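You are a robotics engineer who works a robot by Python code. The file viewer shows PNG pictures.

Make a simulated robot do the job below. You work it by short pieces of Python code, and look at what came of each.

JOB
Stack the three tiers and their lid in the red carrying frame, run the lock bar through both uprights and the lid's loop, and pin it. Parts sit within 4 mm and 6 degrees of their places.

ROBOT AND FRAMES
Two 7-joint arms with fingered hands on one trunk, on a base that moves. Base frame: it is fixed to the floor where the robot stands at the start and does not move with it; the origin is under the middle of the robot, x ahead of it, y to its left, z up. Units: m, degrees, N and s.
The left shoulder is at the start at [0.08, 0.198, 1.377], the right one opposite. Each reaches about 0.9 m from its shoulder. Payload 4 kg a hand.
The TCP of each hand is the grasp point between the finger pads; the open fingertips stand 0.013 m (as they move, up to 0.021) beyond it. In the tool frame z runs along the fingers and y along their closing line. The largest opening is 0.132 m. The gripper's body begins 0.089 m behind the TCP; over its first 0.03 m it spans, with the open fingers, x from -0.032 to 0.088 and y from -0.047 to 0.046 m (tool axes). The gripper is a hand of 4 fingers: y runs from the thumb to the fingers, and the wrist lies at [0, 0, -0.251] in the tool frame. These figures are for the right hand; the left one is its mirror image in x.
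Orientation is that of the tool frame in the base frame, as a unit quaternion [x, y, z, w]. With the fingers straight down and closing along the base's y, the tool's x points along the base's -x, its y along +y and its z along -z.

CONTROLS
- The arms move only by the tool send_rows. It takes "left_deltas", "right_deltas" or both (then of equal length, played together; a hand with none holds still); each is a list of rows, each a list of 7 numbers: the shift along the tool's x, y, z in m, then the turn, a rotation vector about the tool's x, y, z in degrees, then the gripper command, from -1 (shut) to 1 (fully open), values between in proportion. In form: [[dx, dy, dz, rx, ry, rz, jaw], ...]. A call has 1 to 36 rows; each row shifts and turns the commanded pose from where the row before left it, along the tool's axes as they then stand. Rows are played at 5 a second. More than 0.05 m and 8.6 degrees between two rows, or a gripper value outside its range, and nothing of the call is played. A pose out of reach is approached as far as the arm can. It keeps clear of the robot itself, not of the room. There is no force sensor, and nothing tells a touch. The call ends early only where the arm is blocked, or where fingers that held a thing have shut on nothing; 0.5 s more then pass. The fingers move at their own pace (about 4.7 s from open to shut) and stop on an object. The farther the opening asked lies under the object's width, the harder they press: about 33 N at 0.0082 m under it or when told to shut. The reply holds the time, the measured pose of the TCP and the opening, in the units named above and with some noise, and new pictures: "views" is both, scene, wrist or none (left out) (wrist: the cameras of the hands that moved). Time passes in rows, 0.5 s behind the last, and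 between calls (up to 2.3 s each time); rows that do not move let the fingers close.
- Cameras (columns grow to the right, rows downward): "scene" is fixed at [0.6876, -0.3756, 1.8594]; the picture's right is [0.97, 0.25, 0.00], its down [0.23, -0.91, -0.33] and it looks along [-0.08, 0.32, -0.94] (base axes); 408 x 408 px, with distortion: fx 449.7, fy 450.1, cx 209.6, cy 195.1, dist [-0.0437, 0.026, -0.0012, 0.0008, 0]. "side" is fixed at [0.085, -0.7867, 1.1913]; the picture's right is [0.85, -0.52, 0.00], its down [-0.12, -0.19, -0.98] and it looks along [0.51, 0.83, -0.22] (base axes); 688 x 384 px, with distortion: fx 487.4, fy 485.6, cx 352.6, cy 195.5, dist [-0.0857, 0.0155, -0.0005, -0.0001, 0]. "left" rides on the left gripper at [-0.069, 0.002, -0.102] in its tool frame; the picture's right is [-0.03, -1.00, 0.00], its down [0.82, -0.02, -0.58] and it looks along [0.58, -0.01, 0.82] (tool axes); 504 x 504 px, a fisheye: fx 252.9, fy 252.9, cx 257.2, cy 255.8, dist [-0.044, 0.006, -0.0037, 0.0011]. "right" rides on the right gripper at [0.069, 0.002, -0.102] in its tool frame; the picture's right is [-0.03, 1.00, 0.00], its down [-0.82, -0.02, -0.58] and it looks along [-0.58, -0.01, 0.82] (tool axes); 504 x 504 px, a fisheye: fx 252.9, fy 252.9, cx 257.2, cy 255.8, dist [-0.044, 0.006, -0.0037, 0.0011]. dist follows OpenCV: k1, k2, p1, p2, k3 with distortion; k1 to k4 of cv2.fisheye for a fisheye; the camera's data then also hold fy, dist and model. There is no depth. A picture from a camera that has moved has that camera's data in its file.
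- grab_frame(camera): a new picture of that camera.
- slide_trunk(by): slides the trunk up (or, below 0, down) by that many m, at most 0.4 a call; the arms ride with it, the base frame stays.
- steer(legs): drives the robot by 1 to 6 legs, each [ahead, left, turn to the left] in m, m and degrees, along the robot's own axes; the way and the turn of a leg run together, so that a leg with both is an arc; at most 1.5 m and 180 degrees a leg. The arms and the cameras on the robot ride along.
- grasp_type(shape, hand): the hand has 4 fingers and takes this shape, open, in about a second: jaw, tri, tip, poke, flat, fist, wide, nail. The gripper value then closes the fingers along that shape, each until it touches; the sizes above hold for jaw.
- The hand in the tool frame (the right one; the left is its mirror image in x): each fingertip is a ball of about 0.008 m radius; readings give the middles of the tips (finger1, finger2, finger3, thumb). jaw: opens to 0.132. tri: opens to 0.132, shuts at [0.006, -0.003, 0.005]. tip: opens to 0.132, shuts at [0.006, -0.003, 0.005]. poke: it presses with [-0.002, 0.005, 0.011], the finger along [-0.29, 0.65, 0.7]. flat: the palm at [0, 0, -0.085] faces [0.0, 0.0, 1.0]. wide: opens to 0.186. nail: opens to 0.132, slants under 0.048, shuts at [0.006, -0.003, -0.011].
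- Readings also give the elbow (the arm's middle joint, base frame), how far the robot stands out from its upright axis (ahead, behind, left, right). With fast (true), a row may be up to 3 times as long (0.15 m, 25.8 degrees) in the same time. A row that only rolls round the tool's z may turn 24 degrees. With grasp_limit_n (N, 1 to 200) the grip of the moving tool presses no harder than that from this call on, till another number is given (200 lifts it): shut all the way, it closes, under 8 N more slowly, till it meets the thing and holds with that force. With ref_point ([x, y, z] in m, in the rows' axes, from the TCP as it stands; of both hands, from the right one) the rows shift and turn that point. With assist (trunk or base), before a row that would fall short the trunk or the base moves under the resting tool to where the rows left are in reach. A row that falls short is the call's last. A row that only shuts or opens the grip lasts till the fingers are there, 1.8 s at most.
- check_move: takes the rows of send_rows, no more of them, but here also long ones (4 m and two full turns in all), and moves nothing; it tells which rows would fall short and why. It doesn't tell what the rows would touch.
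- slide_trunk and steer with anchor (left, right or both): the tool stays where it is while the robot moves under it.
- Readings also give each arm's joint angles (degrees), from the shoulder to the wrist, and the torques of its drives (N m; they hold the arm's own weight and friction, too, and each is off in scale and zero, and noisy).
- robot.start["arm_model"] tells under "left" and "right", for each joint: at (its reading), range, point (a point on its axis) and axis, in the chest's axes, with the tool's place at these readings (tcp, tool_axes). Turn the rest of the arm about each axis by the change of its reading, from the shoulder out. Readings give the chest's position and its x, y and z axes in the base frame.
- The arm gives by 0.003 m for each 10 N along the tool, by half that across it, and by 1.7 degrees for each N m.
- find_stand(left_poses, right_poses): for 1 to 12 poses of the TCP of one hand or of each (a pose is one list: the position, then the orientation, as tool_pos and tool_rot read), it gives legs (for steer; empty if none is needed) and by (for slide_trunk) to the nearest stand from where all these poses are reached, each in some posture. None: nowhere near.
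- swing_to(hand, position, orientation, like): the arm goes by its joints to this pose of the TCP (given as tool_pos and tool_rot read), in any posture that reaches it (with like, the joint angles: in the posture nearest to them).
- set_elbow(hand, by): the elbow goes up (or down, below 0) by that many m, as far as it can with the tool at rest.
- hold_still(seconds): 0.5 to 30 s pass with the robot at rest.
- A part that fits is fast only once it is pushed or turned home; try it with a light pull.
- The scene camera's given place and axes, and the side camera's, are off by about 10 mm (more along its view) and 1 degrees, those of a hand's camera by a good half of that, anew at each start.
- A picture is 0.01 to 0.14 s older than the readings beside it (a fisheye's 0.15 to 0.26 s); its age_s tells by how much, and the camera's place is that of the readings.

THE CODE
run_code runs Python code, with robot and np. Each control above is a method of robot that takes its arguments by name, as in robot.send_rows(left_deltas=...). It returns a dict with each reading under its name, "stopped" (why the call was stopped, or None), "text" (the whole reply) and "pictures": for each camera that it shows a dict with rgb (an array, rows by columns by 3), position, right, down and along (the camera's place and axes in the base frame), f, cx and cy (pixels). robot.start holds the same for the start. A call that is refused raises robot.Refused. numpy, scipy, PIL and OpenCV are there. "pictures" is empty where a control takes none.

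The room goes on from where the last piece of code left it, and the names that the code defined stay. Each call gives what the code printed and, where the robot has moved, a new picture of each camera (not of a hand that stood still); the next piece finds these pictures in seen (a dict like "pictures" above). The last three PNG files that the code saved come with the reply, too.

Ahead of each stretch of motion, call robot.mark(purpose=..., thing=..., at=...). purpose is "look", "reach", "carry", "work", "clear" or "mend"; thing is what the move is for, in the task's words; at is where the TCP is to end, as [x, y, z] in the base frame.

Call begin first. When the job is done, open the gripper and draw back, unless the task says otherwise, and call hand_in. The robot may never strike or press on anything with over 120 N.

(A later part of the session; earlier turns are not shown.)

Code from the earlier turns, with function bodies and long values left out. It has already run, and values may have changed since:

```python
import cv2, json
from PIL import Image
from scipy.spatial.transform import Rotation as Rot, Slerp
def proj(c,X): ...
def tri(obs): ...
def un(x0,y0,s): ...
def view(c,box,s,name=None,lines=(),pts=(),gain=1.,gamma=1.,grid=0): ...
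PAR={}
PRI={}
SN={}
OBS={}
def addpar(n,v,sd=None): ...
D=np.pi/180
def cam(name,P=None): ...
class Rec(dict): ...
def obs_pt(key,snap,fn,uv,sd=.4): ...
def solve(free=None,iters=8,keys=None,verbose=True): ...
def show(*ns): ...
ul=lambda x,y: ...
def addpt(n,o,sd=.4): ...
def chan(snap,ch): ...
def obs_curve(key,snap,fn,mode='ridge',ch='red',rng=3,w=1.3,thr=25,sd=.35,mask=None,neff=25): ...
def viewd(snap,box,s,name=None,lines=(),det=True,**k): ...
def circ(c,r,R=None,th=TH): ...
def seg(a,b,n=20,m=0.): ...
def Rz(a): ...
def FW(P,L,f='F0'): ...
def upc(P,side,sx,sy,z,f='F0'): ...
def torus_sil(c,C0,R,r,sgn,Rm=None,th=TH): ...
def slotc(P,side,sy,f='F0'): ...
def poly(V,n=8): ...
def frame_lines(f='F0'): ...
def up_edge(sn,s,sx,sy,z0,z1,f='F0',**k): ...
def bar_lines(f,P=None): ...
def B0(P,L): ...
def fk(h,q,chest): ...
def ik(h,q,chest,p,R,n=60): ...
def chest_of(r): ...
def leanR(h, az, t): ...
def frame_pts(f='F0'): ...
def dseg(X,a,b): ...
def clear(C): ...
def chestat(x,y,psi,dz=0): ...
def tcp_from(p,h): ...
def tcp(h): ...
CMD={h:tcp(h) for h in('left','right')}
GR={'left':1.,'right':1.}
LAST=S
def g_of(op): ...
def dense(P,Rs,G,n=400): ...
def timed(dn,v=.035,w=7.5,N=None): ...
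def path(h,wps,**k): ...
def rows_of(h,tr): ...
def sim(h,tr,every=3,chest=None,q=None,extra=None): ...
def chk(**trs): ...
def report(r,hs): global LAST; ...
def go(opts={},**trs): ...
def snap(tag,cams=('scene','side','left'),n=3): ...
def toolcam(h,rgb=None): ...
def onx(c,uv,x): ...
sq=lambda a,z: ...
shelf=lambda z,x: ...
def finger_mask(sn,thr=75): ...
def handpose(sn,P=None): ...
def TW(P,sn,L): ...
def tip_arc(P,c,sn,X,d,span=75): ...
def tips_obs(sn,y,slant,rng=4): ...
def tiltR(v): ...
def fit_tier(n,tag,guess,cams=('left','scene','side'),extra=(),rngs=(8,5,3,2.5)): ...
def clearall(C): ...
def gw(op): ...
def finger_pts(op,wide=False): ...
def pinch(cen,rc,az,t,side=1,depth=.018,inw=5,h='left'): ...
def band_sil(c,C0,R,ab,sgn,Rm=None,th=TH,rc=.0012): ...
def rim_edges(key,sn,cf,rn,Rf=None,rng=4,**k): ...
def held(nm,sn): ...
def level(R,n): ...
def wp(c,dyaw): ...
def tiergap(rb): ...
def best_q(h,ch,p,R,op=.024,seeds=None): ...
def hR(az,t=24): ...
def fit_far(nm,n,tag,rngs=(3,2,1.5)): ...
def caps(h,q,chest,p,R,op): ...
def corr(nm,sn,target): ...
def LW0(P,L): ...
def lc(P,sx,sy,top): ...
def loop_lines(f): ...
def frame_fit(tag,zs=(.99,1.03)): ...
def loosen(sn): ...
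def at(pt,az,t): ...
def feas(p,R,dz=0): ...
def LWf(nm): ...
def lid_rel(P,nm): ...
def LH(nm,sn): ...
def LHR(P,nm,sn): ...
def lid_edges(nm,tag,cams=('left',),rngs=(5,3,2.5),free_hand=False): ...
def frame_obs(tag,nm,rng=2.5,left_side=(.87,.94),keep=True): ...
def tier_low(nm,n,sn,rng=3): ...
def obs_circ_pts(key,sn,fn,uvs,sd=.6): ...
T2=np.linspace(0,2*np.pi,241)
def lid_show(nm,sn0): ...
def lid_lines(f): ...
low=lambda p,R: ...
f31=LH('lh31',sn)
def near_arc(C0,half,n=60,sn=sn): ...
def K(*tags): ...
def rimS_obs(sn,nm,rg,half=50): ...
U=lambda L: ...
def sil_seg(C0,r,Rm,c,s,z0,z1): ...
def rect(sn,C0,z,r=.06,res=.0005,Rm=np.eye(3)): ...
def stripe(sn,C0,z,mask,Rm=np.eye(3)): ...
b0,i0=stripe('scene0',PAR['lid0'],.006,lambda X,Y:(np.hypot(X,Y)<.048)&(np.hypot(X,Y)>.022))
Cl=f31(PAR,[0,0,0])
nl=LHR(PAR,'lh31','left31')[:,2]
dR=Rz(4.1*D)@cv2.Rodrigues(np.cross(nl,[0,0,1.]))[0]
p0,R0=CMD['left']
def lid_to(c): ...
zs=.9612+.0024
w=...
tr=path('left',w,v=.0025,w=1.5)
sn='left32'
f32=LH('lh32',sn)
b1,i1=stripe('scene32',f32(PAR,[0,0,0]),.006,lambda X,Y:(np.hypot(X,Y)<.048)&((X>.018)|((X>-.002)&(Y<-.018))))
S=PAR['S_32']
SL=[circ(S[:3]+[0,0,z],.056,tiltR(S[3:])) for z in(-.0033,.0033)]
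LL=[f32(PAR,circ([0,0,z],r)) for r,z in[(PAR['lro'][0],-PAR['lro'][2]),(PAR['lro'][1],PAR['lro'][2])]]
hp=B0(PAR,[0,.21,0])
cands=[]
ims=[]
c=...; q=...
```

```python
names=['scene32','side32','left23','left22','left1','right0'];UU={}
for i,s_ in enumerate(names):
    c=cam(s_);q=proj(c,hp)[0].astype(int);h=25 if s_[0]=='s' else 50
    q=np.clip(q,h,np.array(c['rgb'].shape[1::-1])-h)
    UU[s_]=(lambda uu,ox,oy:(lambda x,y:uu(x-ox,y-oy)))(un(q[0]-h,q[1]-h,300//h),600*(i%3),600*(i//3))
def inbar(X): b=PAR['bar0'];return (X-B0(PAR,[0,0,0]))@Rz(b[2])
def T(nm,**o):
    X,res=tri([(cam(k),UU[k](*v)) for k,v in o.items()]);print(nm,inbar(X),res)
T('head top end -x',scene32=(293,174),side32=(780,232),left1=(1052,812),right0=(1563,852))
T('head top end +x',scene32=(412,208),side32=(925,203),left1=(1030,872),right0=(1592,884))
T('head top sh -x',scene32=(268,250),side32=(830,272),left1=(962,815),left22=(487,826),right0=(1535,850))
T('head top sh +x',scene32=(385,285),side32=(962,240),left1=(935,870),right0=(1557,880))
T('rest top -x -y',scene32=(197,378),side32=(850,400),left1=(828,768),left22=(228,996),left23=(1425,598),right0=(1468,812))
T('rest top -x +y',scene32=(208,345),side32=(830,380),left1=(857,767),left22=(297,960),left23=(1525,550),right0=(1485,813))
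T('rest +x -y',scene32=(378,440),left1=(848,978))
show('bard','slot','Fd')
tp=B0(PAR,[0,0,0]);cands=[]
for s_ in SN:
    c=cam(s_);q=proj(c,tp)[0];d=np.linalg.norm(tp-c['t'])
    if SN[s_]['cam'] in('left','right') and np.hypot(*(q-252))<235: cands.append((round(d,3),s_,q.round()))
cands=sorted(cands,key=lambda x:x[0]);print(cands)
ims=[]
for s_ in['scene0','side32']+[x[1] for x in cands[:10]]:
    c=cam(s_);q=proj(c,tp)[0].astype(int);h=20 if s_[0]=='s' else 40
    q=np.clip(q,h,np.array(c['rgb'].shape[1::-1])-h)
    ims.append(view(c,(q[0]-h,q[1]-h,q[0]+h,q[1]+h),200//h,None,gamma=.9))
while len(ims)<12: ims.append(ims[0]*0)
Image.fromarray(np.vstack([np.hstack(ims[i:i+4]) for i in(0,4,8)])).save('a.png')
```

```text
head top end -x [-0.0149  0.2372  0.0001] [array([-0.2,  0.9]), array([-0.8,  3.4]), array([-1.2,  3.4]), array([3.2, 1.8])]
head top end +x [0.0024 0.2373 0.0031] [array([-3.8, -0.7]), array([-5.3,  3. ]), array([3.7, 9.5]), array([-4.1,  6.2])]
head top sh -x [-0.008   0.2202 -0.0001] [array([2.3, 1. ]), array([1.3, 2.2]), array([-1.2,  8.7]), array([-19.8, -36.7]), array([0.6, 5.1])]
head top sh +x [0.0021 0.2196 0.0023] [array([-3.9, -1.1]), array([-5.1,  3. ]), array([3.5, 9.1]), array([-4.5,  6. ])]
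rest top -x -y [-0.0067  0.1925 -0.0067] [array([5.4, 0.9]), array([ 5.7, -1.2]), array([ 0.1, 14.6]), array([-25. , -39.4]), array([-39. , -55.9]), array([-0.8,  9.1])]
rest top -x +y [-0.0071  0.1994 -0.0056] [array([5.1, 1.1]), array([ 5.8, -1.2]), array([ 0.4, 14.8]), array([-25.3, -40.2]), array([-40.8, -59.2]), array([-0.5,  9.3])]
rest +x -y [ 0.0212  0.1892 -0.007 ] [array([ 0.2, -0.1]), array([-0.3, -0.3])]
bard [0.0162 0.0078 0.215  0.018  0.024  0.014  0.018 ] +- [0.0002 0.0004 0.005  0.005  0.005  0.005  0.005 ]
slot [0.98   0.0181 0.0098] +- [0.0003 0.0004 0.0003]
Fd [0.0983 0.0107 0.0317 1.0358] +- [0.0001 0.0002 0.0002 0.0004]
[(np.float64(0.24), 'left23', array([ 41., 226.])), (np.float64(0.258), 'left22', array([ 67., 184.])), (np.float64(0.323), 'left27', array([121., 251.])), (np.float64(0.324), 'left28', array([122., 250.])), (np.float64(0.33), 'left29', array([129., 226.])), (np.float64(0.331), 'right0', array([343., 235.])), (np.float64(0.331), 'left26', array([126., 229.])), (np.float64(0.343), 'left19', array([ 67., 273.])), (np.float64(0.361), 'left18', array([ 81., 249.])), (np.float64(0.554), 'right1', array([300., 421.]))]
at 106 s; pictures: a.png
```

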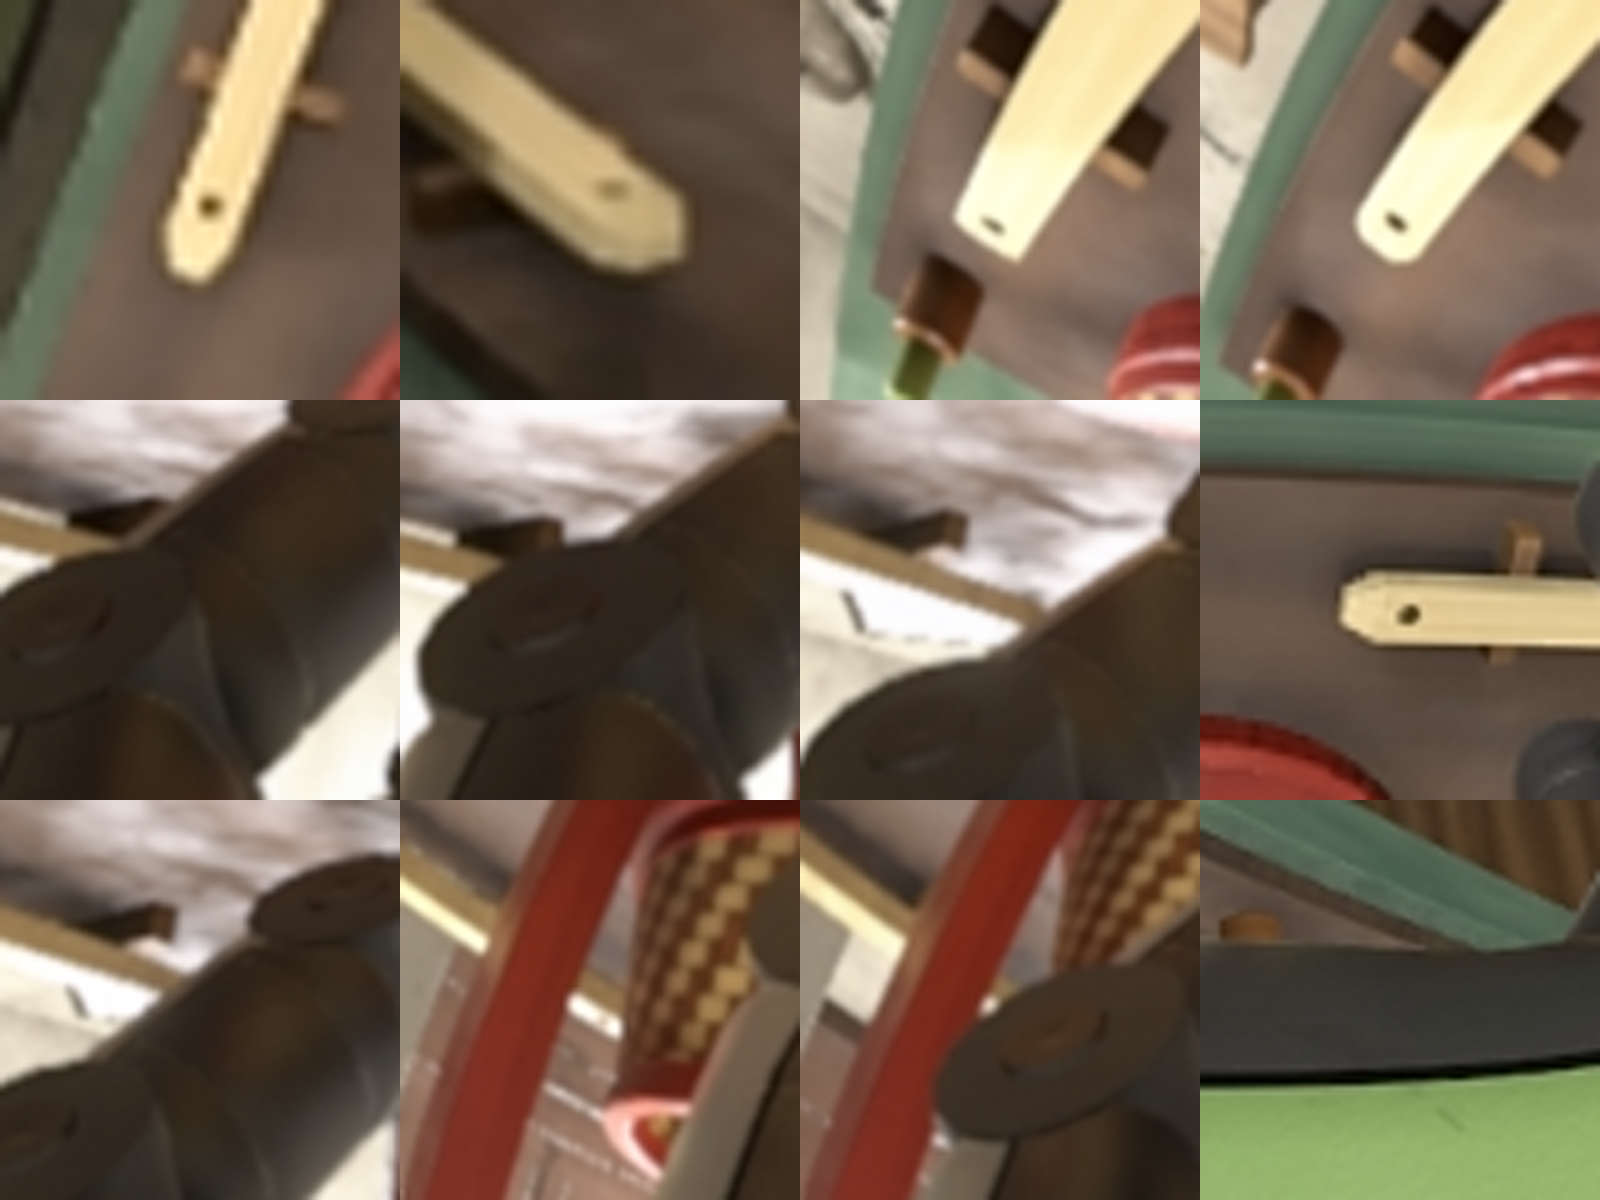

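```python
T('head top end -x',scene32=(293,174),side32=(780,232),left1=(1030,872),right0=(1592,884))
T('head top end +x',scene32=(412,208),side32=(925,203),left1=(1047,992),right0=(1565,960))
T('head top sh -x',scene32=(270,245),side32=(830,272),left1=(935,870),right0=(1557,880))
T('head top sh +x',scene32=(385,282),side32=(962,240),left1=(950,990),right0=(1532,958),left22=(487,828))
T('head bot sh -x',side32=(832,340),left1=(962,815),right0=(1535,850))
T('rest top -x -y',scene32=(197,378),side32=(850,400),left1=(800,793),right0=(1478,828))
T('rest top -x +y',scene32=(208,345),side32=(830,380),left1=(830,793),right0=(1497,828))
T('rest +x -y',scene32=(378,440),left1=(848,978),left22=(228,996),left23=(1425,598))
T('rest +x +y',scene32=(390,402),left1=(880,978),left22=(297,960),left23=(1525,550))
```

```text
head top end -x [-0.0129  0.2366  0.0075] [array([ 0.3, -0. ]), array([ 0., -0.]), array([-0.5, -0.4]), array([ 0.2, -0.2])]
head top end +x [0.0129 0.2366 0.0079] [array([-0.1, -0.2]), array([-0.6,  0.1]), array([0.1, 0.8]), array([-0.6,  0.3])]
head top sh -x [-0.0122  0.2196  0.0062] [array([0.4, 0.1]), array([-0.6, -0.3]), array([-0.3, -0. ]), array([-0.4, -0.1])]
head top sh +x [0.0126 0.2187 0.0078] [array([-0.2, -0.3]), array([-0.3, -0.3]), array([0.1, 0.6]), array([-1.1,  0.2]), array([ 0.5, -1. ])]
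head bot sh -x [-0.013   0.2197 -0.0067] [array([-1., -0.]), array([0.1, 0.8]), array([-0.7,  0.4])]
rest top -x -y [-0.0202  0.1904 -0.0056] [array([ 0.1, -0. ]), array([-0.1, -0.2]), array([0. , 0.6]), array([-0.3, -0.5])]
rest top -x +y [-0.0207  0.1975 -0.0044] [array([-0.1,  0.1]), array([-0.1, -0.2]), array([0.4, 0.4]), array([-0.2, -0.2])]
rest +x -y [ 0.021   0.1895 -0.0072] [array([ 0.1, -0.2]), array([-0.1, -0.6]), array([-0.3,  0.5]), array([0.2, 0.5])]
rest +x +y [ 0.0205  0.1973 -0.0056] [array([-0.1,  0. ]), array([-0., -0.]), array([0.5, 0.4]), array([ 0.1, -0.1])]
at 106 s; pictures: none, as the robot has not moved
```

```python
PAR['bard'][2:6]=[.219,.018,.026,.015];PRI['bard']=(PAR['bard'].copy(),np.array([.0003,.0003,.0007,.0007,.0007,.001,.002]))
FP=frame_pts('F2')
print(robot.start['arm_model']['left'] if 0 else [j['range'] for j in robot.start['arm_model']['left']['joints']] if 'joints' in robot.start['arm_model']['left'] else robot.start['arm_model']['left'].keys())
p0,R0=CMD['left']
azb=90+PAR['bar0'][2]/D
Rb=leanR('left',azb,0)
pb=B0(PAR,[0,.219-.029,.005])
print(pb)
g1=gw(.044)
w=[(p0-R0[:,2]*.03+[0,0,.002],R0,g1),(p0-R0[:,2]*.06+[0,0,.008],R0,g1),([.51,-.14,1.0],leanR('left',160,65),g1),([.487,-.02,.93],leanR('left',115,25),g1),(pb+[0,0,.035],Rb,gw(.04))]
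GR['left']=g1
tr=path('left',w);GR['left']=-1.
print(len(tr))
qq=LAST['left_joint angles'];ch=chest_of(LAST)
def simx(h,tr,q=None,ch=None,every=2):
    q=LAST[h+'_joint angles'] if q is None else q;ch=ch or chest_of(LAST)
    for i,(p,R,g) in enumerate(tr):
        q,e=ik(h,q,ch,p,R);C=caps(h,q,ch,p,R,(g+1)*.066)
        if i%every==0 or i==len(tr)-1: print(i,np.round(p,3),np.round(q).astype(int),round(e,3),clearall(C),clear(C)[2:],'elb',np.round(fk(h,q,ch)[2][3],2))
    return q
def stack_pts():
    c=PAR['F2'][:2];L=[]
    for r,z in[(.085,.82),(.08,.867),(.068,.912),(.057,.962),(.03,.97)]: L.append(circ([*c,z],r,th=np.linspace(0,2*np.pi,48)))
    X=np.vstack(L);return np.c_[X,np.zeros(len(X))]
FP=np.vstack([frame_pts('F2'),stack_pts()])
q=simx('left',tr);chk(left=tr)
ch2=(ch[0]+[0,0,.18],ch[1]);azf=90+PAR['F2'][2]/D
seq=[(pb,Rb,-1)]
q=simx('left',seq,q)
seq=[(pb+[0,0,.18],Rb,-1)]+[(FW(PAR,[0,y,.985],'F2'),leanR('left',azf,t),-1) for y,t in[(.33,0),(.28,0),(.22,0),(.144,0),(.2,18),(.13,18)]]
q=simx('left',seq,q,ch2,1)
```

```text
dict_keys(['at', 'range', 'point', 'axis', 'slides', 'tcp', 'tool_axes'])
[0.4856 0.0522 0.8298]
22
0 [ 0.608 -0.199  0.997] [-61  -1  28  87  65 102 124] 0.0 {'neck': 47, 'body': 44, 'cam': 39, 'f0': 0, 'f1': 9, 'f2': 17} ('ymax', np.float64(0.238)) elb [0.29 0.06 0.92]
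2 [ 0.556 -0.203  1.008] [-68  -2  30  89  59 111 117] 0.0 {'f0': 20, 'f1': 35} ('ymax', np.float64(0.243)) elb [0.28 0.06 0.92]
4 [ 0.528 -0.183  1.006] [-71 -14  36 104  71 110 107] 0.0 {'f0': 38} ('ymax', np.float64(0.278)) elb [0.27 0.11 0.92]
6 [ 0.512 -0.147  1.001] [-68 -27  40 119  87 109  97] 0.0 {} ('ymax', np.float64(0.312)) elb [0.27 0.17 0.92]
8 [ 0.503 -0.118  0.993] [-60 -36  44 129 104 111  82] 0.0 {} ('ymax', np.float64(0.331)) elb [0.26 0.2  0.93]
10 [ 0.496 -0.089  0.978] [-46 -42  48 134 122 116  63] 0.0 {} ('ymax', np.float64(0.336)) elb [0.24 0.22 0.94]
12 [ 0.491 -0.06   0.959] [-29 -47  55 131 136 125  40] 0.0 {} ('ymax', np.float64(0.323)) elb [0.22 0.21 0.95]
14 [ 0.488 -0.031  0.938] [-15 -53  68 120 141 138  14] 0.0 {} ('ymax', np.float64(0.305)) elb [0.22 0.2  0.97]
16 [ 0.486 -0.003  0.917] [-10 -61  81 107 135 147  -8] 0.0 {} ('ymax', np.float64(0.3)) elb [0.22 0.19 1.  ]
18 [0.486 0.025 0.892] [-10 -63  87  97 123 154 -28] 0.0 {} ('ymax', np.float64(0.301)) elb [0.22 0.19 1.01]
20 [0.486 0.048 0.869] [-11 -63  89  91 113 157 -41] 0.0 {} ('ymax', np.float64(0.304)) elb [0.23 0.19 1.01]
21 [0.486 0.052 0.865] [-11 -63  90  89 113 157 -43] 0.0 {} ('ymax', np.float64(0.305)) elb [0.23 0.19 1.02]
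every row is in reach
left fingertips at the last pose, as now bent (base frame): [[0.481, 0.069, 0.863], [0.478, 0.033, 0.86], [0.489, 0.032, 0.86], [0.492, 0.069, 0.861]]
0 [0.486 0.052 0.83 ] [-11 -57  78  93 117 151 -38] 0.0 {} ('ymax', np.float64(0.301)) elb [0.23 0.19 0.99]
0 [0.486 0.052 1.01 ] [-11 -57  78  93 117 151 -38] 0.0 {} ('ymax', np.float64(0.301)) elb [0.23 0.19 1.17]
1 [0.614 0.128 0.985] [ 10 -32  74  68 123 143 -49] 0.0 {} ('ymax', np.float64(0.246)) elb [0.32 0.16 1.16]
2 [0.615 0.078 0.985] [  2 -28  72  67 123 144 -42] 0.0 {} ('ymax', np.float64(0.256)) elb [0.33 0.15 1.16]
3 [0.616 0.018 0.985] [ -7 -22  69  65 122 145 -33] 0.0 {} ('ymax', np.float64(0.261)) elb [0.34 0.13 1.16]
4 [ 0.618 -0.058  0.985] [-16 -12  62  60 123 144 -23] 0.0 {'neck': 11, 'body': 8, 'f0': 14, 'f1': 15, 'f2': 20, 'brk': 6} ('ymax', np.float64(0.254)) elb [0.37 0.1  1.16]
5 [ 0.617 -0.002  0.985] [  2 -22  59  77 146 137 -30] 0.0 {} ('ymax', np.float64(0.252)) elb [0.33 0.15 1.14]
6 [ 0.618 -0.072  0.985] [ -9 -15  54  74 148 133 -17] 0.0 {'neck': 29, 'body': 26, 'f0': 1, 'f1': 6, 'f2': 22, 'brk': 26} ('ymax', np.float64(0.254)) elb [0.35 0.13 1.13]
at 106 s; pictures: scene, side
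```

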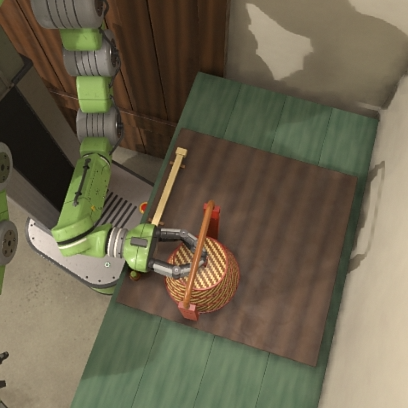

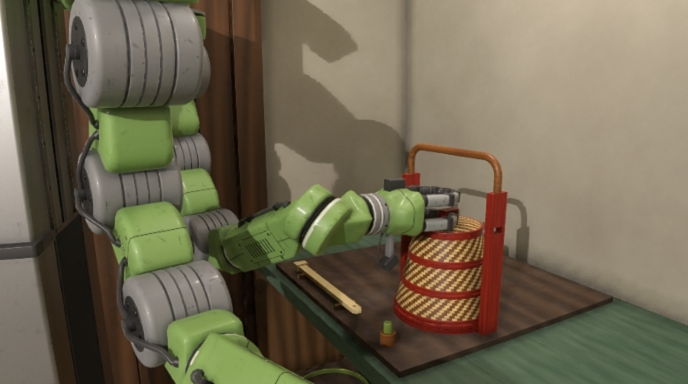

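```python
p0,R0=CMD['left']
p1=p0+[-.0003,0,-.0012]
robot.mark(purpose='clear',thing='lid',at=[float(x) for x in p1])
r=go(left=[(p1,R0,-1.),(p1,R0,g1)])
snap(33)
addpar('lid_33',np.r_[f32(PAR,[0,0,0]),0,0],[.01,.01,.0004,.001,.001])
for rg in(2,1.5):
    obs_curve('lid_scene33','scene33',lambda P,c:circ(P['lid_33'][:3],P['rlid'][0],th=np.linspace(-100*D,80*D,60)),rng=rg,thr=20);solve(free=['lid_33'],keys=K(33),verbose=False)
show('lid_33')
b1,i1=stripe('scene33',PAR['lid_33'][:3],.006,lambda X,Y:(np.hypot(X,Y)<.048)&(X>.018));print('lid yaw',b1[1]-45.03)
Image.fromarray(cv2.resize(np.clip(np.hstack([i0,i1]),0,255).astype(np.uint8),None,fx=3,fy=3)).save('b.png')
c=cam('side33');q=proj(c,[.62,-.2,.98])[0].astype(int)
view(c,(q[0]-60,q[1]-40,q[0]+60,q[1]+40),10,'c.png',gamma=.7)
```

```text
t 109.0 stopped None chest [0.1357, -0.0034, 1.2242]
left tcp [ 0.6187 -0.1977  0.9976] err mm [0.5 0.2 2.5] deg [-0.34 -0.12 -0.22] read [0.6162, -0.199, 0.9973] open 0.0293 
 q [-59.6, -0.6, 27.6, 86.7, 66.1, 99.7, 124.7] tau [0.2, 7.78, 8.0, 5.31, -0.28, -0.09, -0.07] 
 tips [[-0.0181, 0.0156, 0.0001], [0.0178, 0.0099, 0.0002], [0.0181, -0.0101, -0.0001], [-0.018, -0.0148, 0.001]]
lid_33 [ 0.6227 -0.2045  0.9645  0.      0.    ] +- [0.0002 0.0003 0.0004 0.001  0.001 ]
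lid yaw -1.7299999999999969
at 109 s; pictures: scene, left, side, b.png, c.png
```

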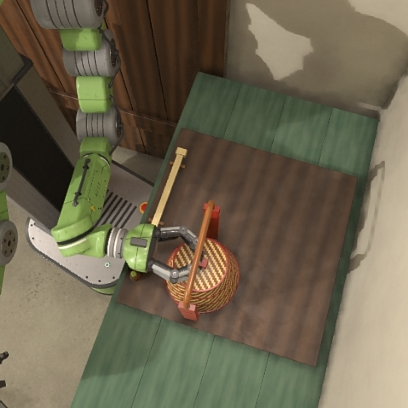

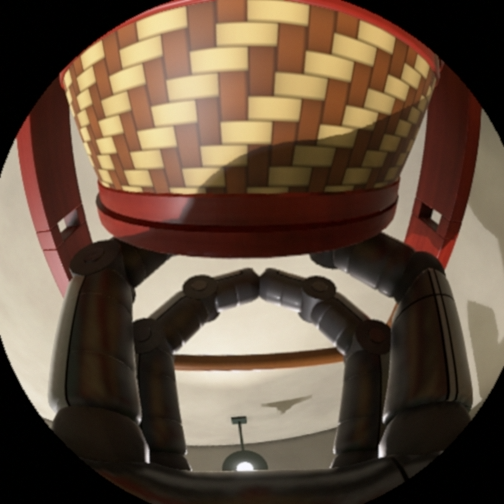

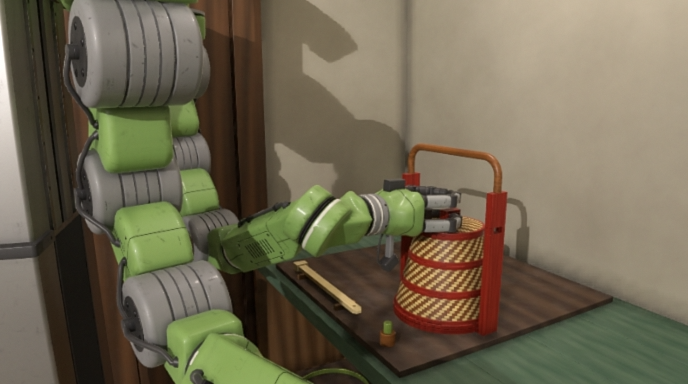

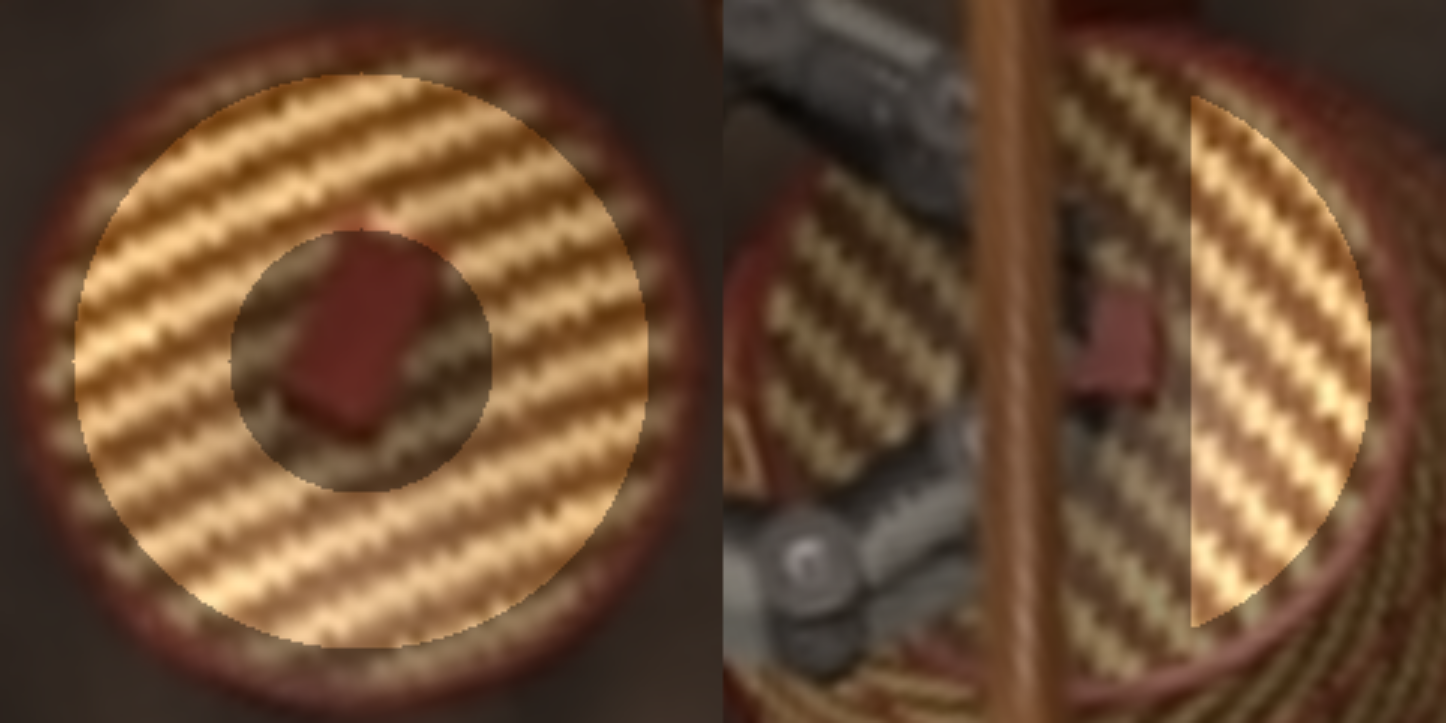

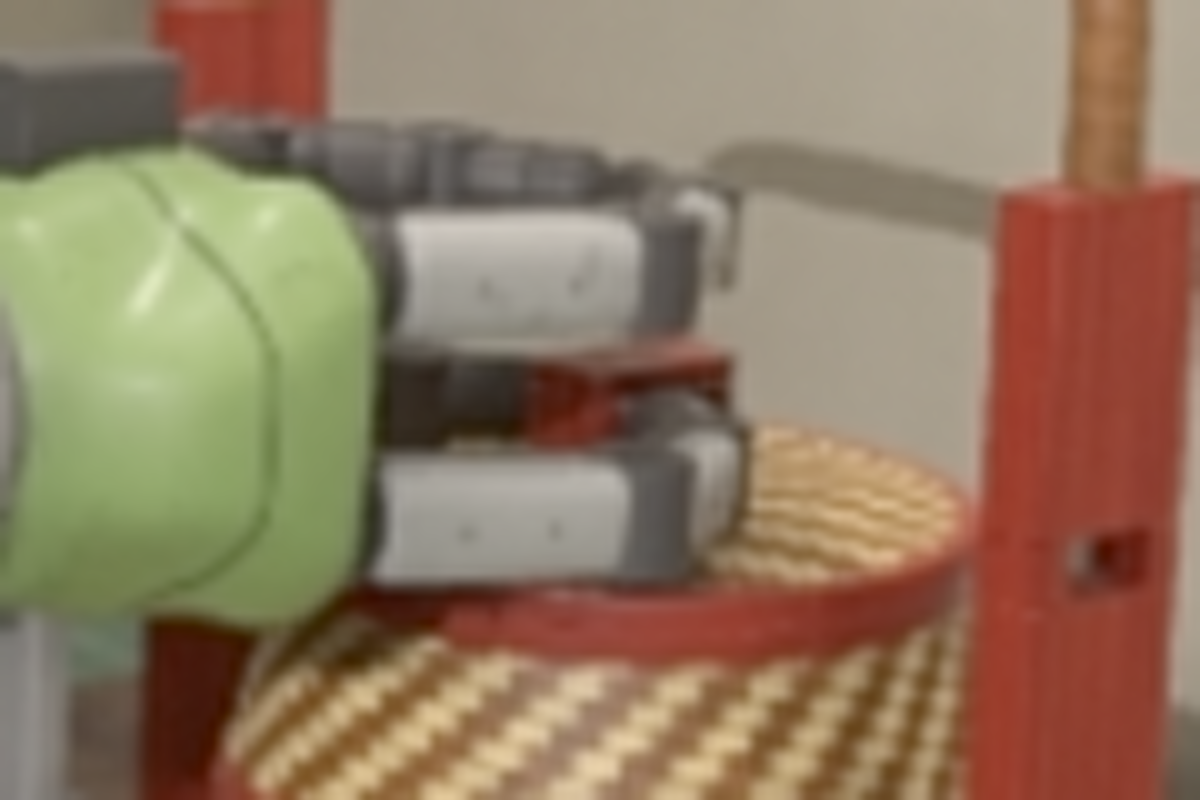

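```python
r=robot.grab_frame(camera='left');print(r['text'][:1500])
snap(34)
def fit_lid(tag,guess,th=np.linspace(-100*D,80*D,60),mask=lambda X,Y:(np.hypot(X,Y)<.048)&(X>.018)):
    nm=f'lid_{tag}';addpar(nm,np.r_[guess[:2],.9642,0,0],[.01,.01,.0003,.001,.001])
    for rg in(2,1.5):
        obs_curve(f'lid_scene{tag}',f'scene{tag}',lambda P,c:circ(P[nm][:3],P['rlid'][0],th=th),rng=rg,thr=20);solve(free=[nm],keys=K(tag),verbose=False)
    b1,i1=stripe(f'scene{tag}',PAR[nm][:3],.006,mask);print(nm,PAR[nm][:3],'lid yaw',b1[1]-45.03);return i1
ims=[fit_lid(t,PAR['lid_33']) for t in(32,33,34)]
Image.fromarray(cv2.resize(np.clip(np.hstack(ims),0,255).astype(np.uint8),None,fx=2.5,fy=2.5)).save('b.png')
view(cam('left34'),(0,0,504,504),3,'a.png',gamma=.7)
c=cam('side34');q=proj(c,[.62,-.2,.98])[0].astype(int)
view(c,(q[0]-60,q[1]-40,q[0]+60,q[1]+40),10,'c.png',gamma=.7)
```

```text
taken
lid_32 [ 0.6214 -0.2023  0.9642] lid yaw 0.7700000000000031
lid_33 [ 0.6228 -0.2045  0.9643] lid yaw -1.7299999999999969
lid_34 [ 0.6227 -0.2045  0.9643] lid yaw -1.7299999999999969
at 109 s; pictures: b.png, a.png, c.png
```

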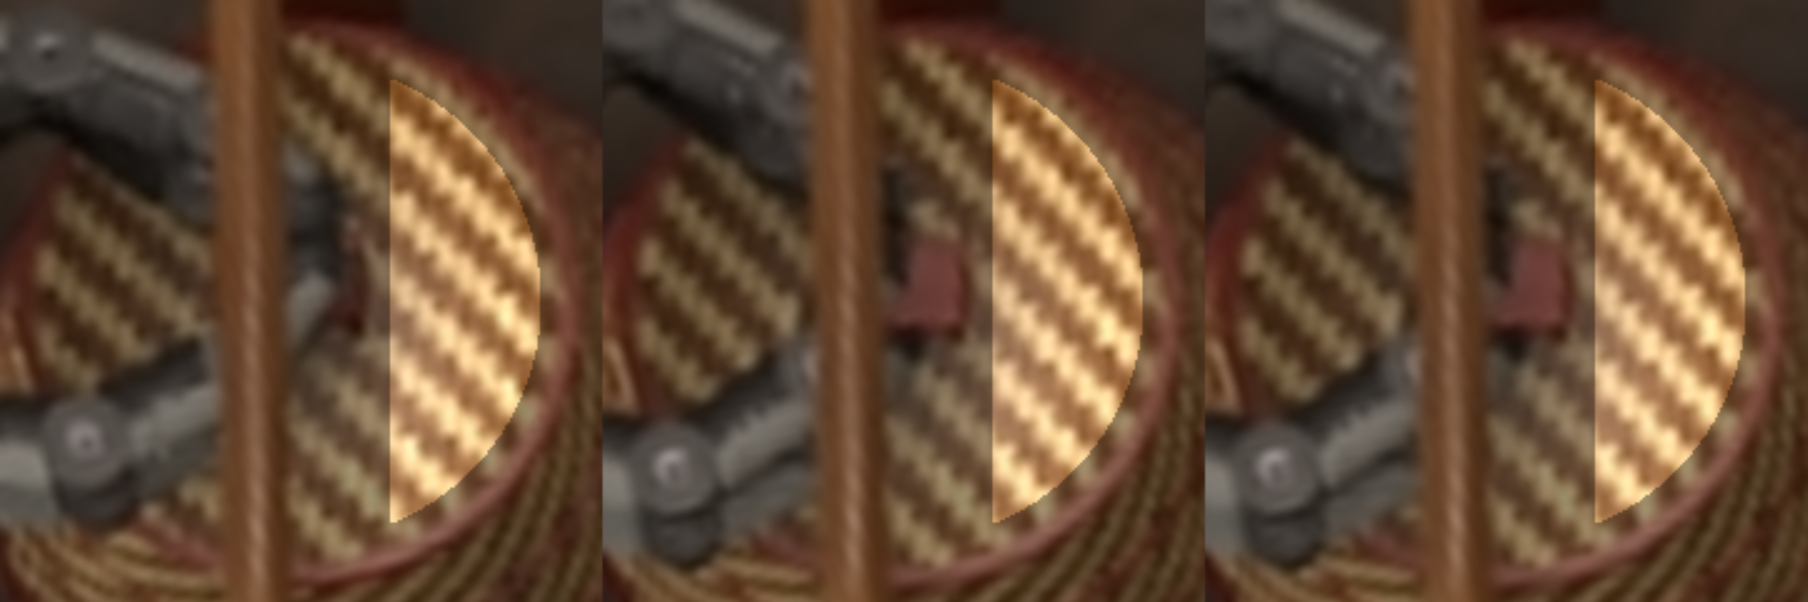

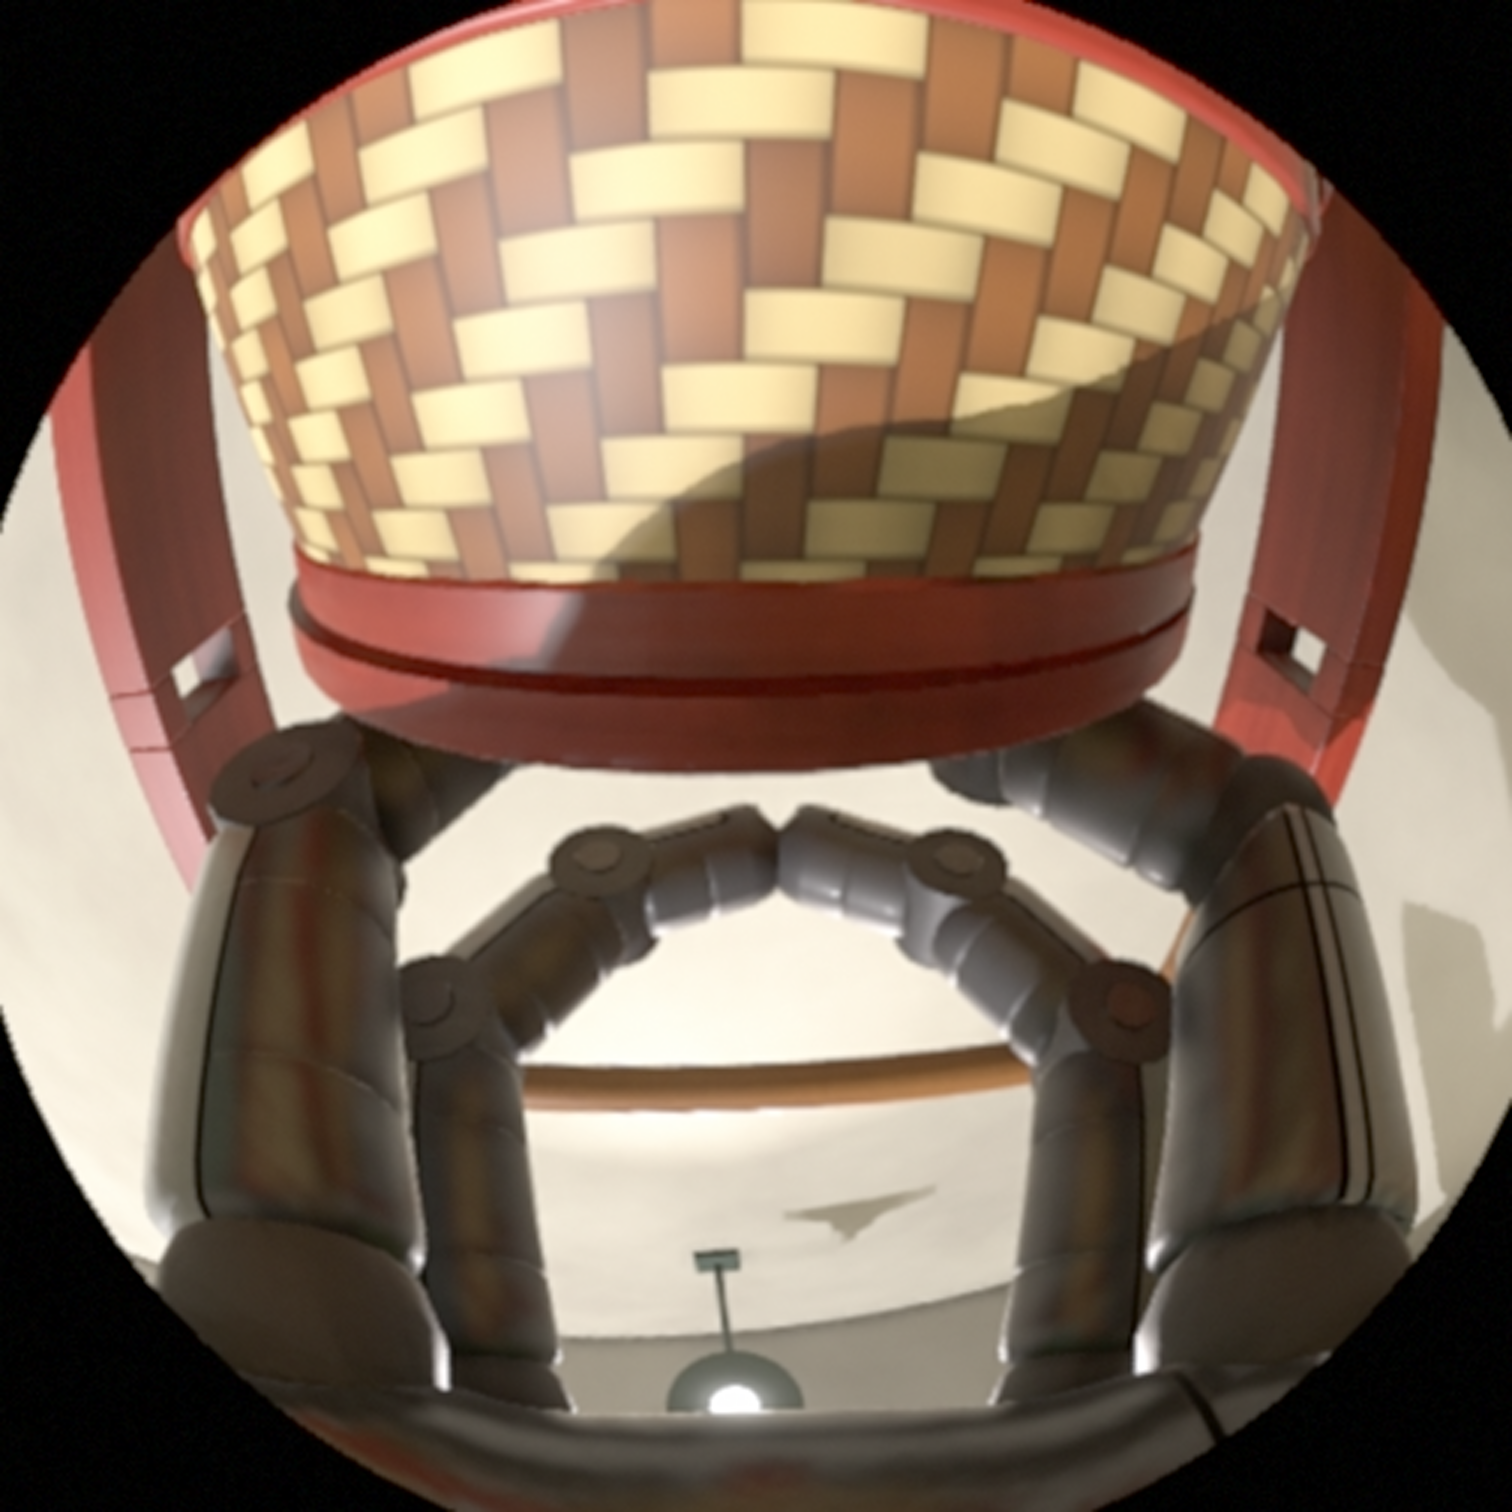

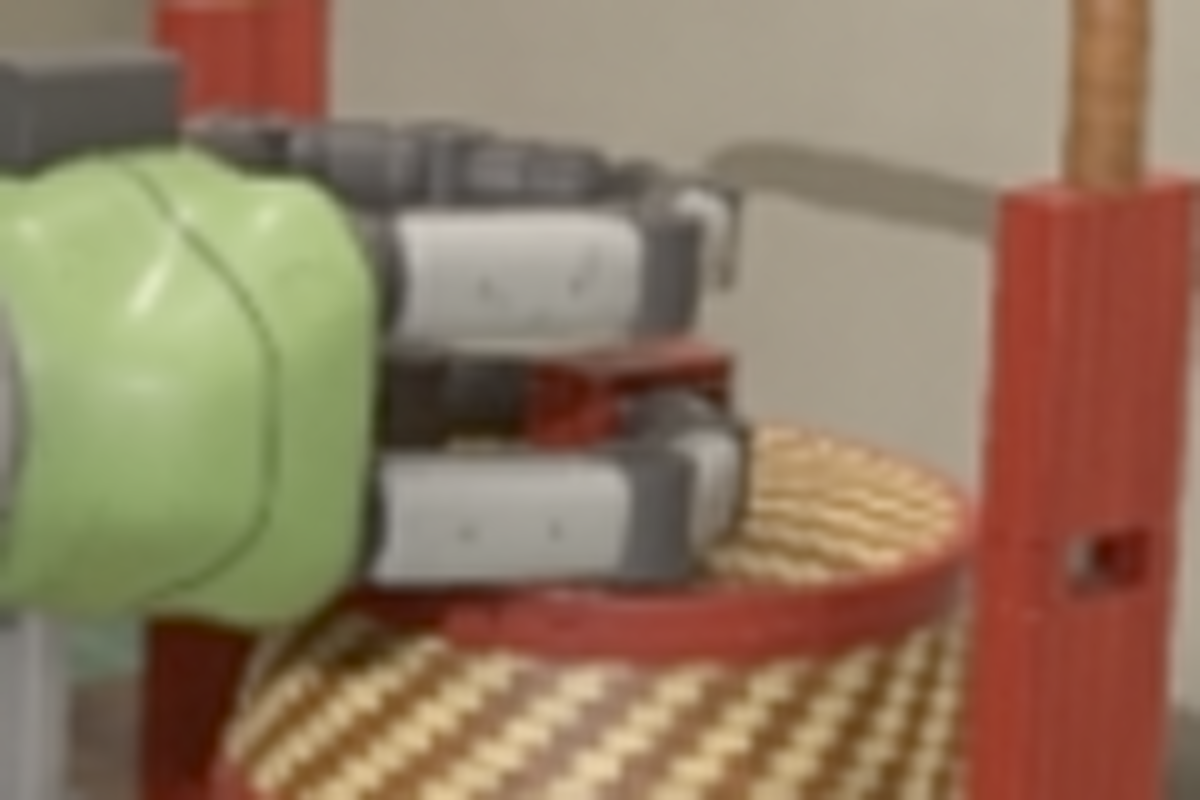

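```python
print(LAST['text'])
sn='left34';loosen(sn)
addpar('S_34',PAR['S_32'],[.003,.003,.0004,.004,.004]);addpar('F3',PAR['F2'],[.002,.002,.02]);addpar('ld_34',np.r_[PAR['lid_34'][:3],0,0,0],[.003,.003,.0005,.01,.01,.001]);f34=LWf('ld_34')
obs_circ_pts('Slow_left34',sn,lambda P,c:circ(P['S_34'][:3]-[0,0,P['Sro'][1]],P['Sro'][0],tiltR(P['S_34'][3:]),np.linspace(125*D,245*D,200)),U([(330,564),(430,579),(600,583),(765,582),(930,580),(1100,567),(1175,552)]),sd=.8)
obs_circ_pts('band34',sn,lambda P,c:f34(P,circ([0,0,-P['lro'][2]],P['lro'][0],th=T2)),U([(765,696),(560,687),(400,664),(289,605),(1000,680),(1130,642),(1194,592)]),sd=.8)
obs_circ_pts('bandtop34',sn,lambda P,c:f34(P,circ([0,0,P['lro'][2]],P['lro'][1],th=T2)),U([(765,772),(620,768),(900,765),(325,701),(1160,688)]),sd=.8)
for rg in(4,2.5,2):
    k=dict(rng=rg,thr=12,f='F3')
    up_edge(sn,-1,-1,-1,.955,1.005,**k);up_edge(sn,-1,1,1,.93,1.0,**k);up_edge(sn,1,-1,1,.945,1.005,**k);up_edge(sn,1,1,-1,.95,1.0,**k)
    for s in(-1,1):
        obs_curve(f'Ssil{s}_left34',sn,lambda P,c,s=s:sil_seg(P['S_34'][:3],P['Sro'][0],tiltR(P['S_34'][3:]),c,s,-.0025,.0),mode='edge',ch='G',rng=rg*1.7,thr=15,neff=3)
    obs_curve('lid_scene34','scene34',lambda P,c:f34(P,circ([0,0,0],P['rlid'][0],th=np.linspace(-100*D,80*D,50))),rng=rg*.7,thr=20)
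    frame_obs(34,'F3',rng=2)
    OBS.pop('up11-1_side34',None)
    solve(free=['n_'+sn,'S_34','ld_34','F3'],keys=K(34))
show('F2','F3','S_32','S_34','ld_34')
print(handpose(sn)[0],handpose('left32')[0],handpose(sn)[0]-CMD['left'][0],Rot.from_matrix(handpose(sn)[1]@CMD['left'][1].T).as_rotvec()/D)
print('tips',TW(PAR,sn,LAST['left_fingertips'])-PAR['ld_34'][:3])
d=np.abs(SN['side34']['p']['rgb']-SN['side32']['p']['rgb']).mean(2)[140:340,380:520]
d2=np.abs(SN['scene34']['p']['rgb']-SN['scene32']['p']['rgb']).mean(2)[160:360,130:270]
Image.fromarray(cv2.resize(np.clip(np.hstack([d,d2])*5,0,255).astype(np.uint8),None,fx=5,fy=5,interpolation=cv2.INTER_NEAREST)).save('a.png')
```

```text
time_s: 109.0
left_tool_pos: [0.6162, -0.199, 0.9973]
left_tool_rot: [0.727, 0.032, 0.685, -0.034]
left_opening: 0.0293
left_shape: wide
left_fingertips: [[-0.0181, 0.0156, 0.0001], [0.0178, 0.0099, 0.0002], [0.0181, -0.0101, -0.0001], [-0.018, -0.0148, 0.001]]
left_joint angles: [-59.6, -0.6, 27.6, 86.7, 66.1, 99.7, 124.7]
left_joint torques: [0.2, 7.78, 8.0, 5.31, -0.28, -0.09, -0.07]
left_elbow: [0.2963, 0.0668, 0.9231]
right_tool_pos: [0.2182, -0.5755, 0.7104]
right_tool_rot: [-0.293, 0.956, 0.001, 0.0]
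right_opening: 0.1319
right_shape: jaw
right_fingertips: [[0.0181, 0.0729, 0.0046], [-0.0175, 0.0739, 0.0051], [-0.0181, -0.0743, 0.0052], [0.0175, -0.0741, 0.0051]]
right_joint angles: [64.6, -22.9, 57.7, 63.8, 137.8, 122.3, -66.9]
right_joint torques: [0.6, 7.11, 10.76, 5.41, 0.04, -0.09, 0.0]
right_elbow: [0.1654, -0.2708, 0.9508]
left joints allow a turn about the tool's z of: [320.0, -50.0]
trunk travel left (down, up): [-0.63, 0.21]
robot x, y, heading: [0.1336, 0.0026, -15.8]
stands out: [0.533, 0.275, 0.288, 0.609]
chest position: [0.1357, -0.0034, 1.2242]
chest axes: [[0.9611, -0.2763, -0.0007], [0.2763, 0.9611, 0.0017], [0.0002, -0.0019, 1.0]]
iters 4 rms 0.47777777777777775 worst [('band34', 1.6), ('lid_scene34', 1.3), ('tray_scene34', 1.0), ('bandtop34', 0.8), ('up111_scene34', 0.7), ('Slow_left34', 0.6), ('up1-11_left34', 0.4), ('Ssil1_left34', 0.3)]
iters 1 rms 0.46666666666666656 worst [('band34', 1.6), ('lid_scene34', 1.3), ('tray_scene34', 1.0), ('bandtop34', 0.9), ('up111_scene34', 0.7), ('Slow_left34', 0.6), ('up1-11_left34', 0.3), ('up-1-11_side34', 0.3)]
iters 3 rms 0.4444444444444444 worst [('band34', 1.6), ('lid_scene34', 1.0), ('tray_scene34', 1.0), ('bandtop34', 0.8), ('up111_scene34', 0.7), ('Slow_left34', 0.6), ('up1-11_left34', 0.3), ('up-1-11_side34', 0.3)]
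F2 [ 0.6211 -0.2017  0.0228] +- [0.0001 0.0001 0.0016]
F3 [ 0.6211 -0.2017  0.0223] +- [0.0001 0.0001 0.0016]
S_32 [ 0.6223 -0.2016  0.9581 -0.0005 -0.0003] +- [0.0005 0.0005 0.0004 0.0034 0.0039]
S_34 [ 0.6222 -0.2041  0.9581 -0.      0.001 ] +- [0.0002 0.0003 0.0003 0.003  0.0037]
ld_34 [ 0.6223 -0.2049  0.9642  0.0104  0.0007  0.    ] +- [0.0002 0.0002 0.0004 0.005  0.007  0.001 ]
[ 0.6181 -0.1996  0.9978] [ 0.6188 -0.1992  0.9979] [-0.0002 -0.0017  0.0027] [-0.4163 -0.1076 -0.34  ]
tips [[-0.0038 -0.0102  0.0154]
 [-0.002  -0.0046  0.0513]
 [-0.0041  0.0153  0.0517]
 [-0.0056  0.0201  0.0157]]
at 109 s; pictures: a.png
```

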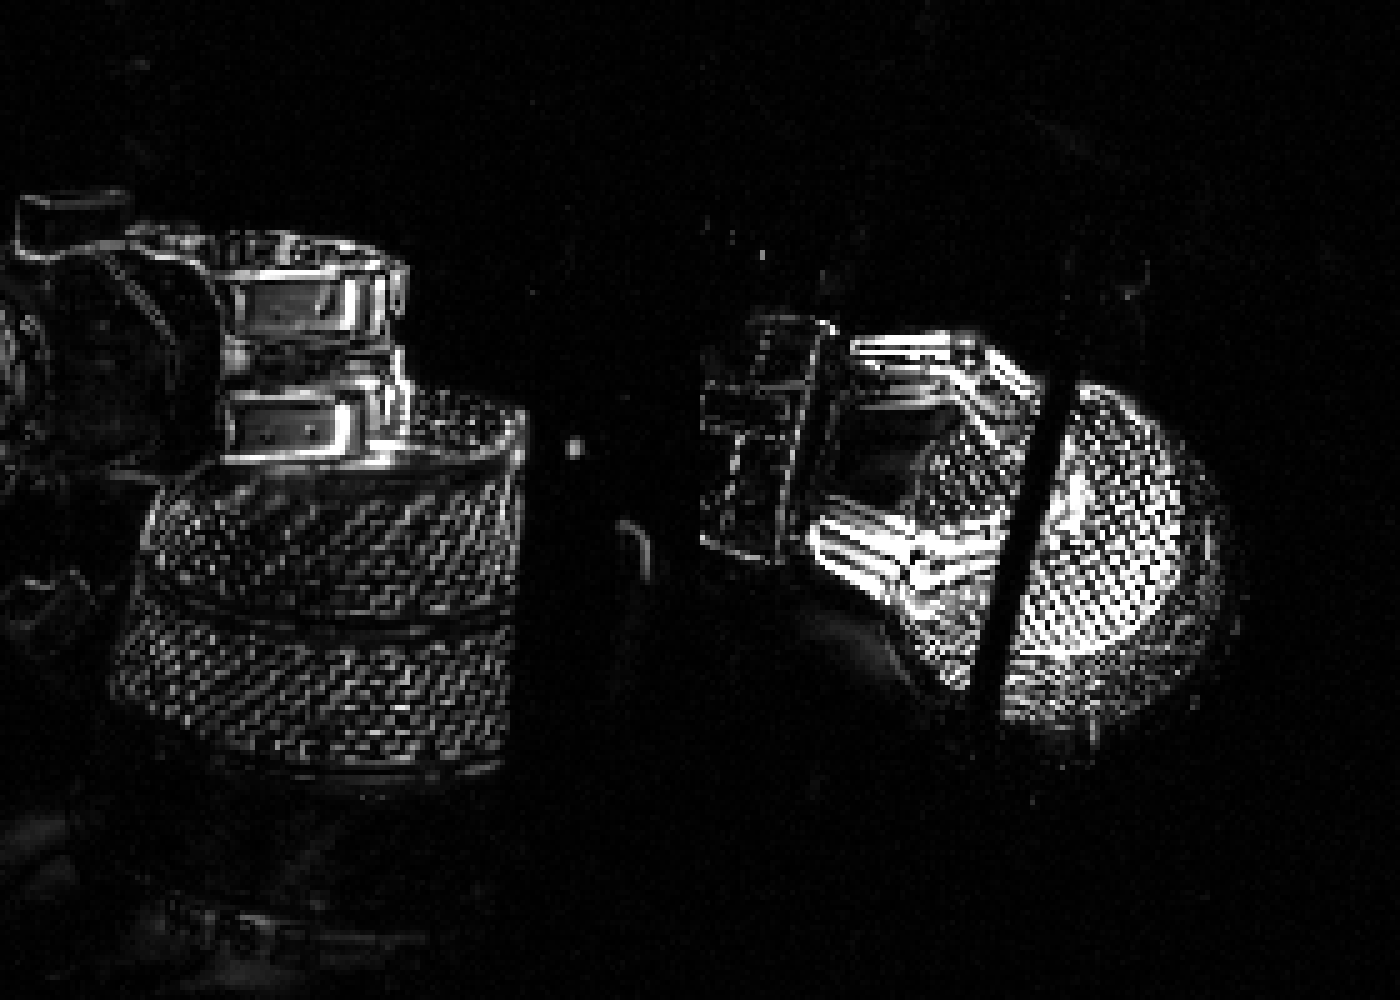

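```python
p0,R0=CMD['left'];Cl=PAR['ld_34'][:3].copy();dR=Rz(2.6*D)
pa,Ra=lid_to(Cl+[-.0015,.0034,0])
tr=path('left',[(pa,Ra)],N=4)
g2=gw(.08)
pl=pa+[0,0,.0021]
tr+=[(pl,Ra,g1),(pl,Ra,g1),(pl,Ra,g2)]
robot.mark(purpose='mend',thing='lid',at=[float(x) for x in pl])
r=go(left=tr)
snap(35)
im=fit_lid(35,PAR['lid_32'])
print(TW(PAR,'left35',LAST['left_fingertips'])-PAR['lid_35'][:3])
Image.fromarray(cv2.resize(np.clip(np.hstack([ims[2],im]),0,255).astype(np.uint8),None,fx=2.5,fy=2.5)).save('b.png')
c=cam('side35');q=proj(c,[.62,-.2,.98])[0].astype(int)
view(c,(q[0]-60,q[1]-40,q[0]+60,q[1]+40),10,'c.png',gamma=.7)
```

```text
t 111.1 stopped None chest [0.1362, -0.0033, 1.2242]
left tcp [ 0.6163 -0.1946  0.9995] err mm [-0.1  0.   2.3] deg [-0.06 -0.18 -0.38] read [0.6154, -0.1956, 0.9989] open 0.0799 
 q [-59.9, 0.8, 27.5, 85.2, 63.2, 103.2, 123.5] tau [0.19, 10.54, 9.76, 6.39, -1.02, -0.95, 0.05] 
 tips [[-0.0182, 0.0484, 0.0048], [0.0177, 0.0467, 0.0052], [0.018, -0.047, 0.0046], [-0.0176, -0.0489, 0.005]]
lid_35 [ 0.6228 -0.2046  0.9643] lid yaw -1.6300000000000026
[[ 0.0037 -0.0372  0.0162]
 [ 0.006  -0.0356  0.052 ]
 [-0.0071  0.0571  0.0535]
 [-0.0091  0.0592  0.0179]]
at 111 s; pictures: scene, left, side, b.png, c.png
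```

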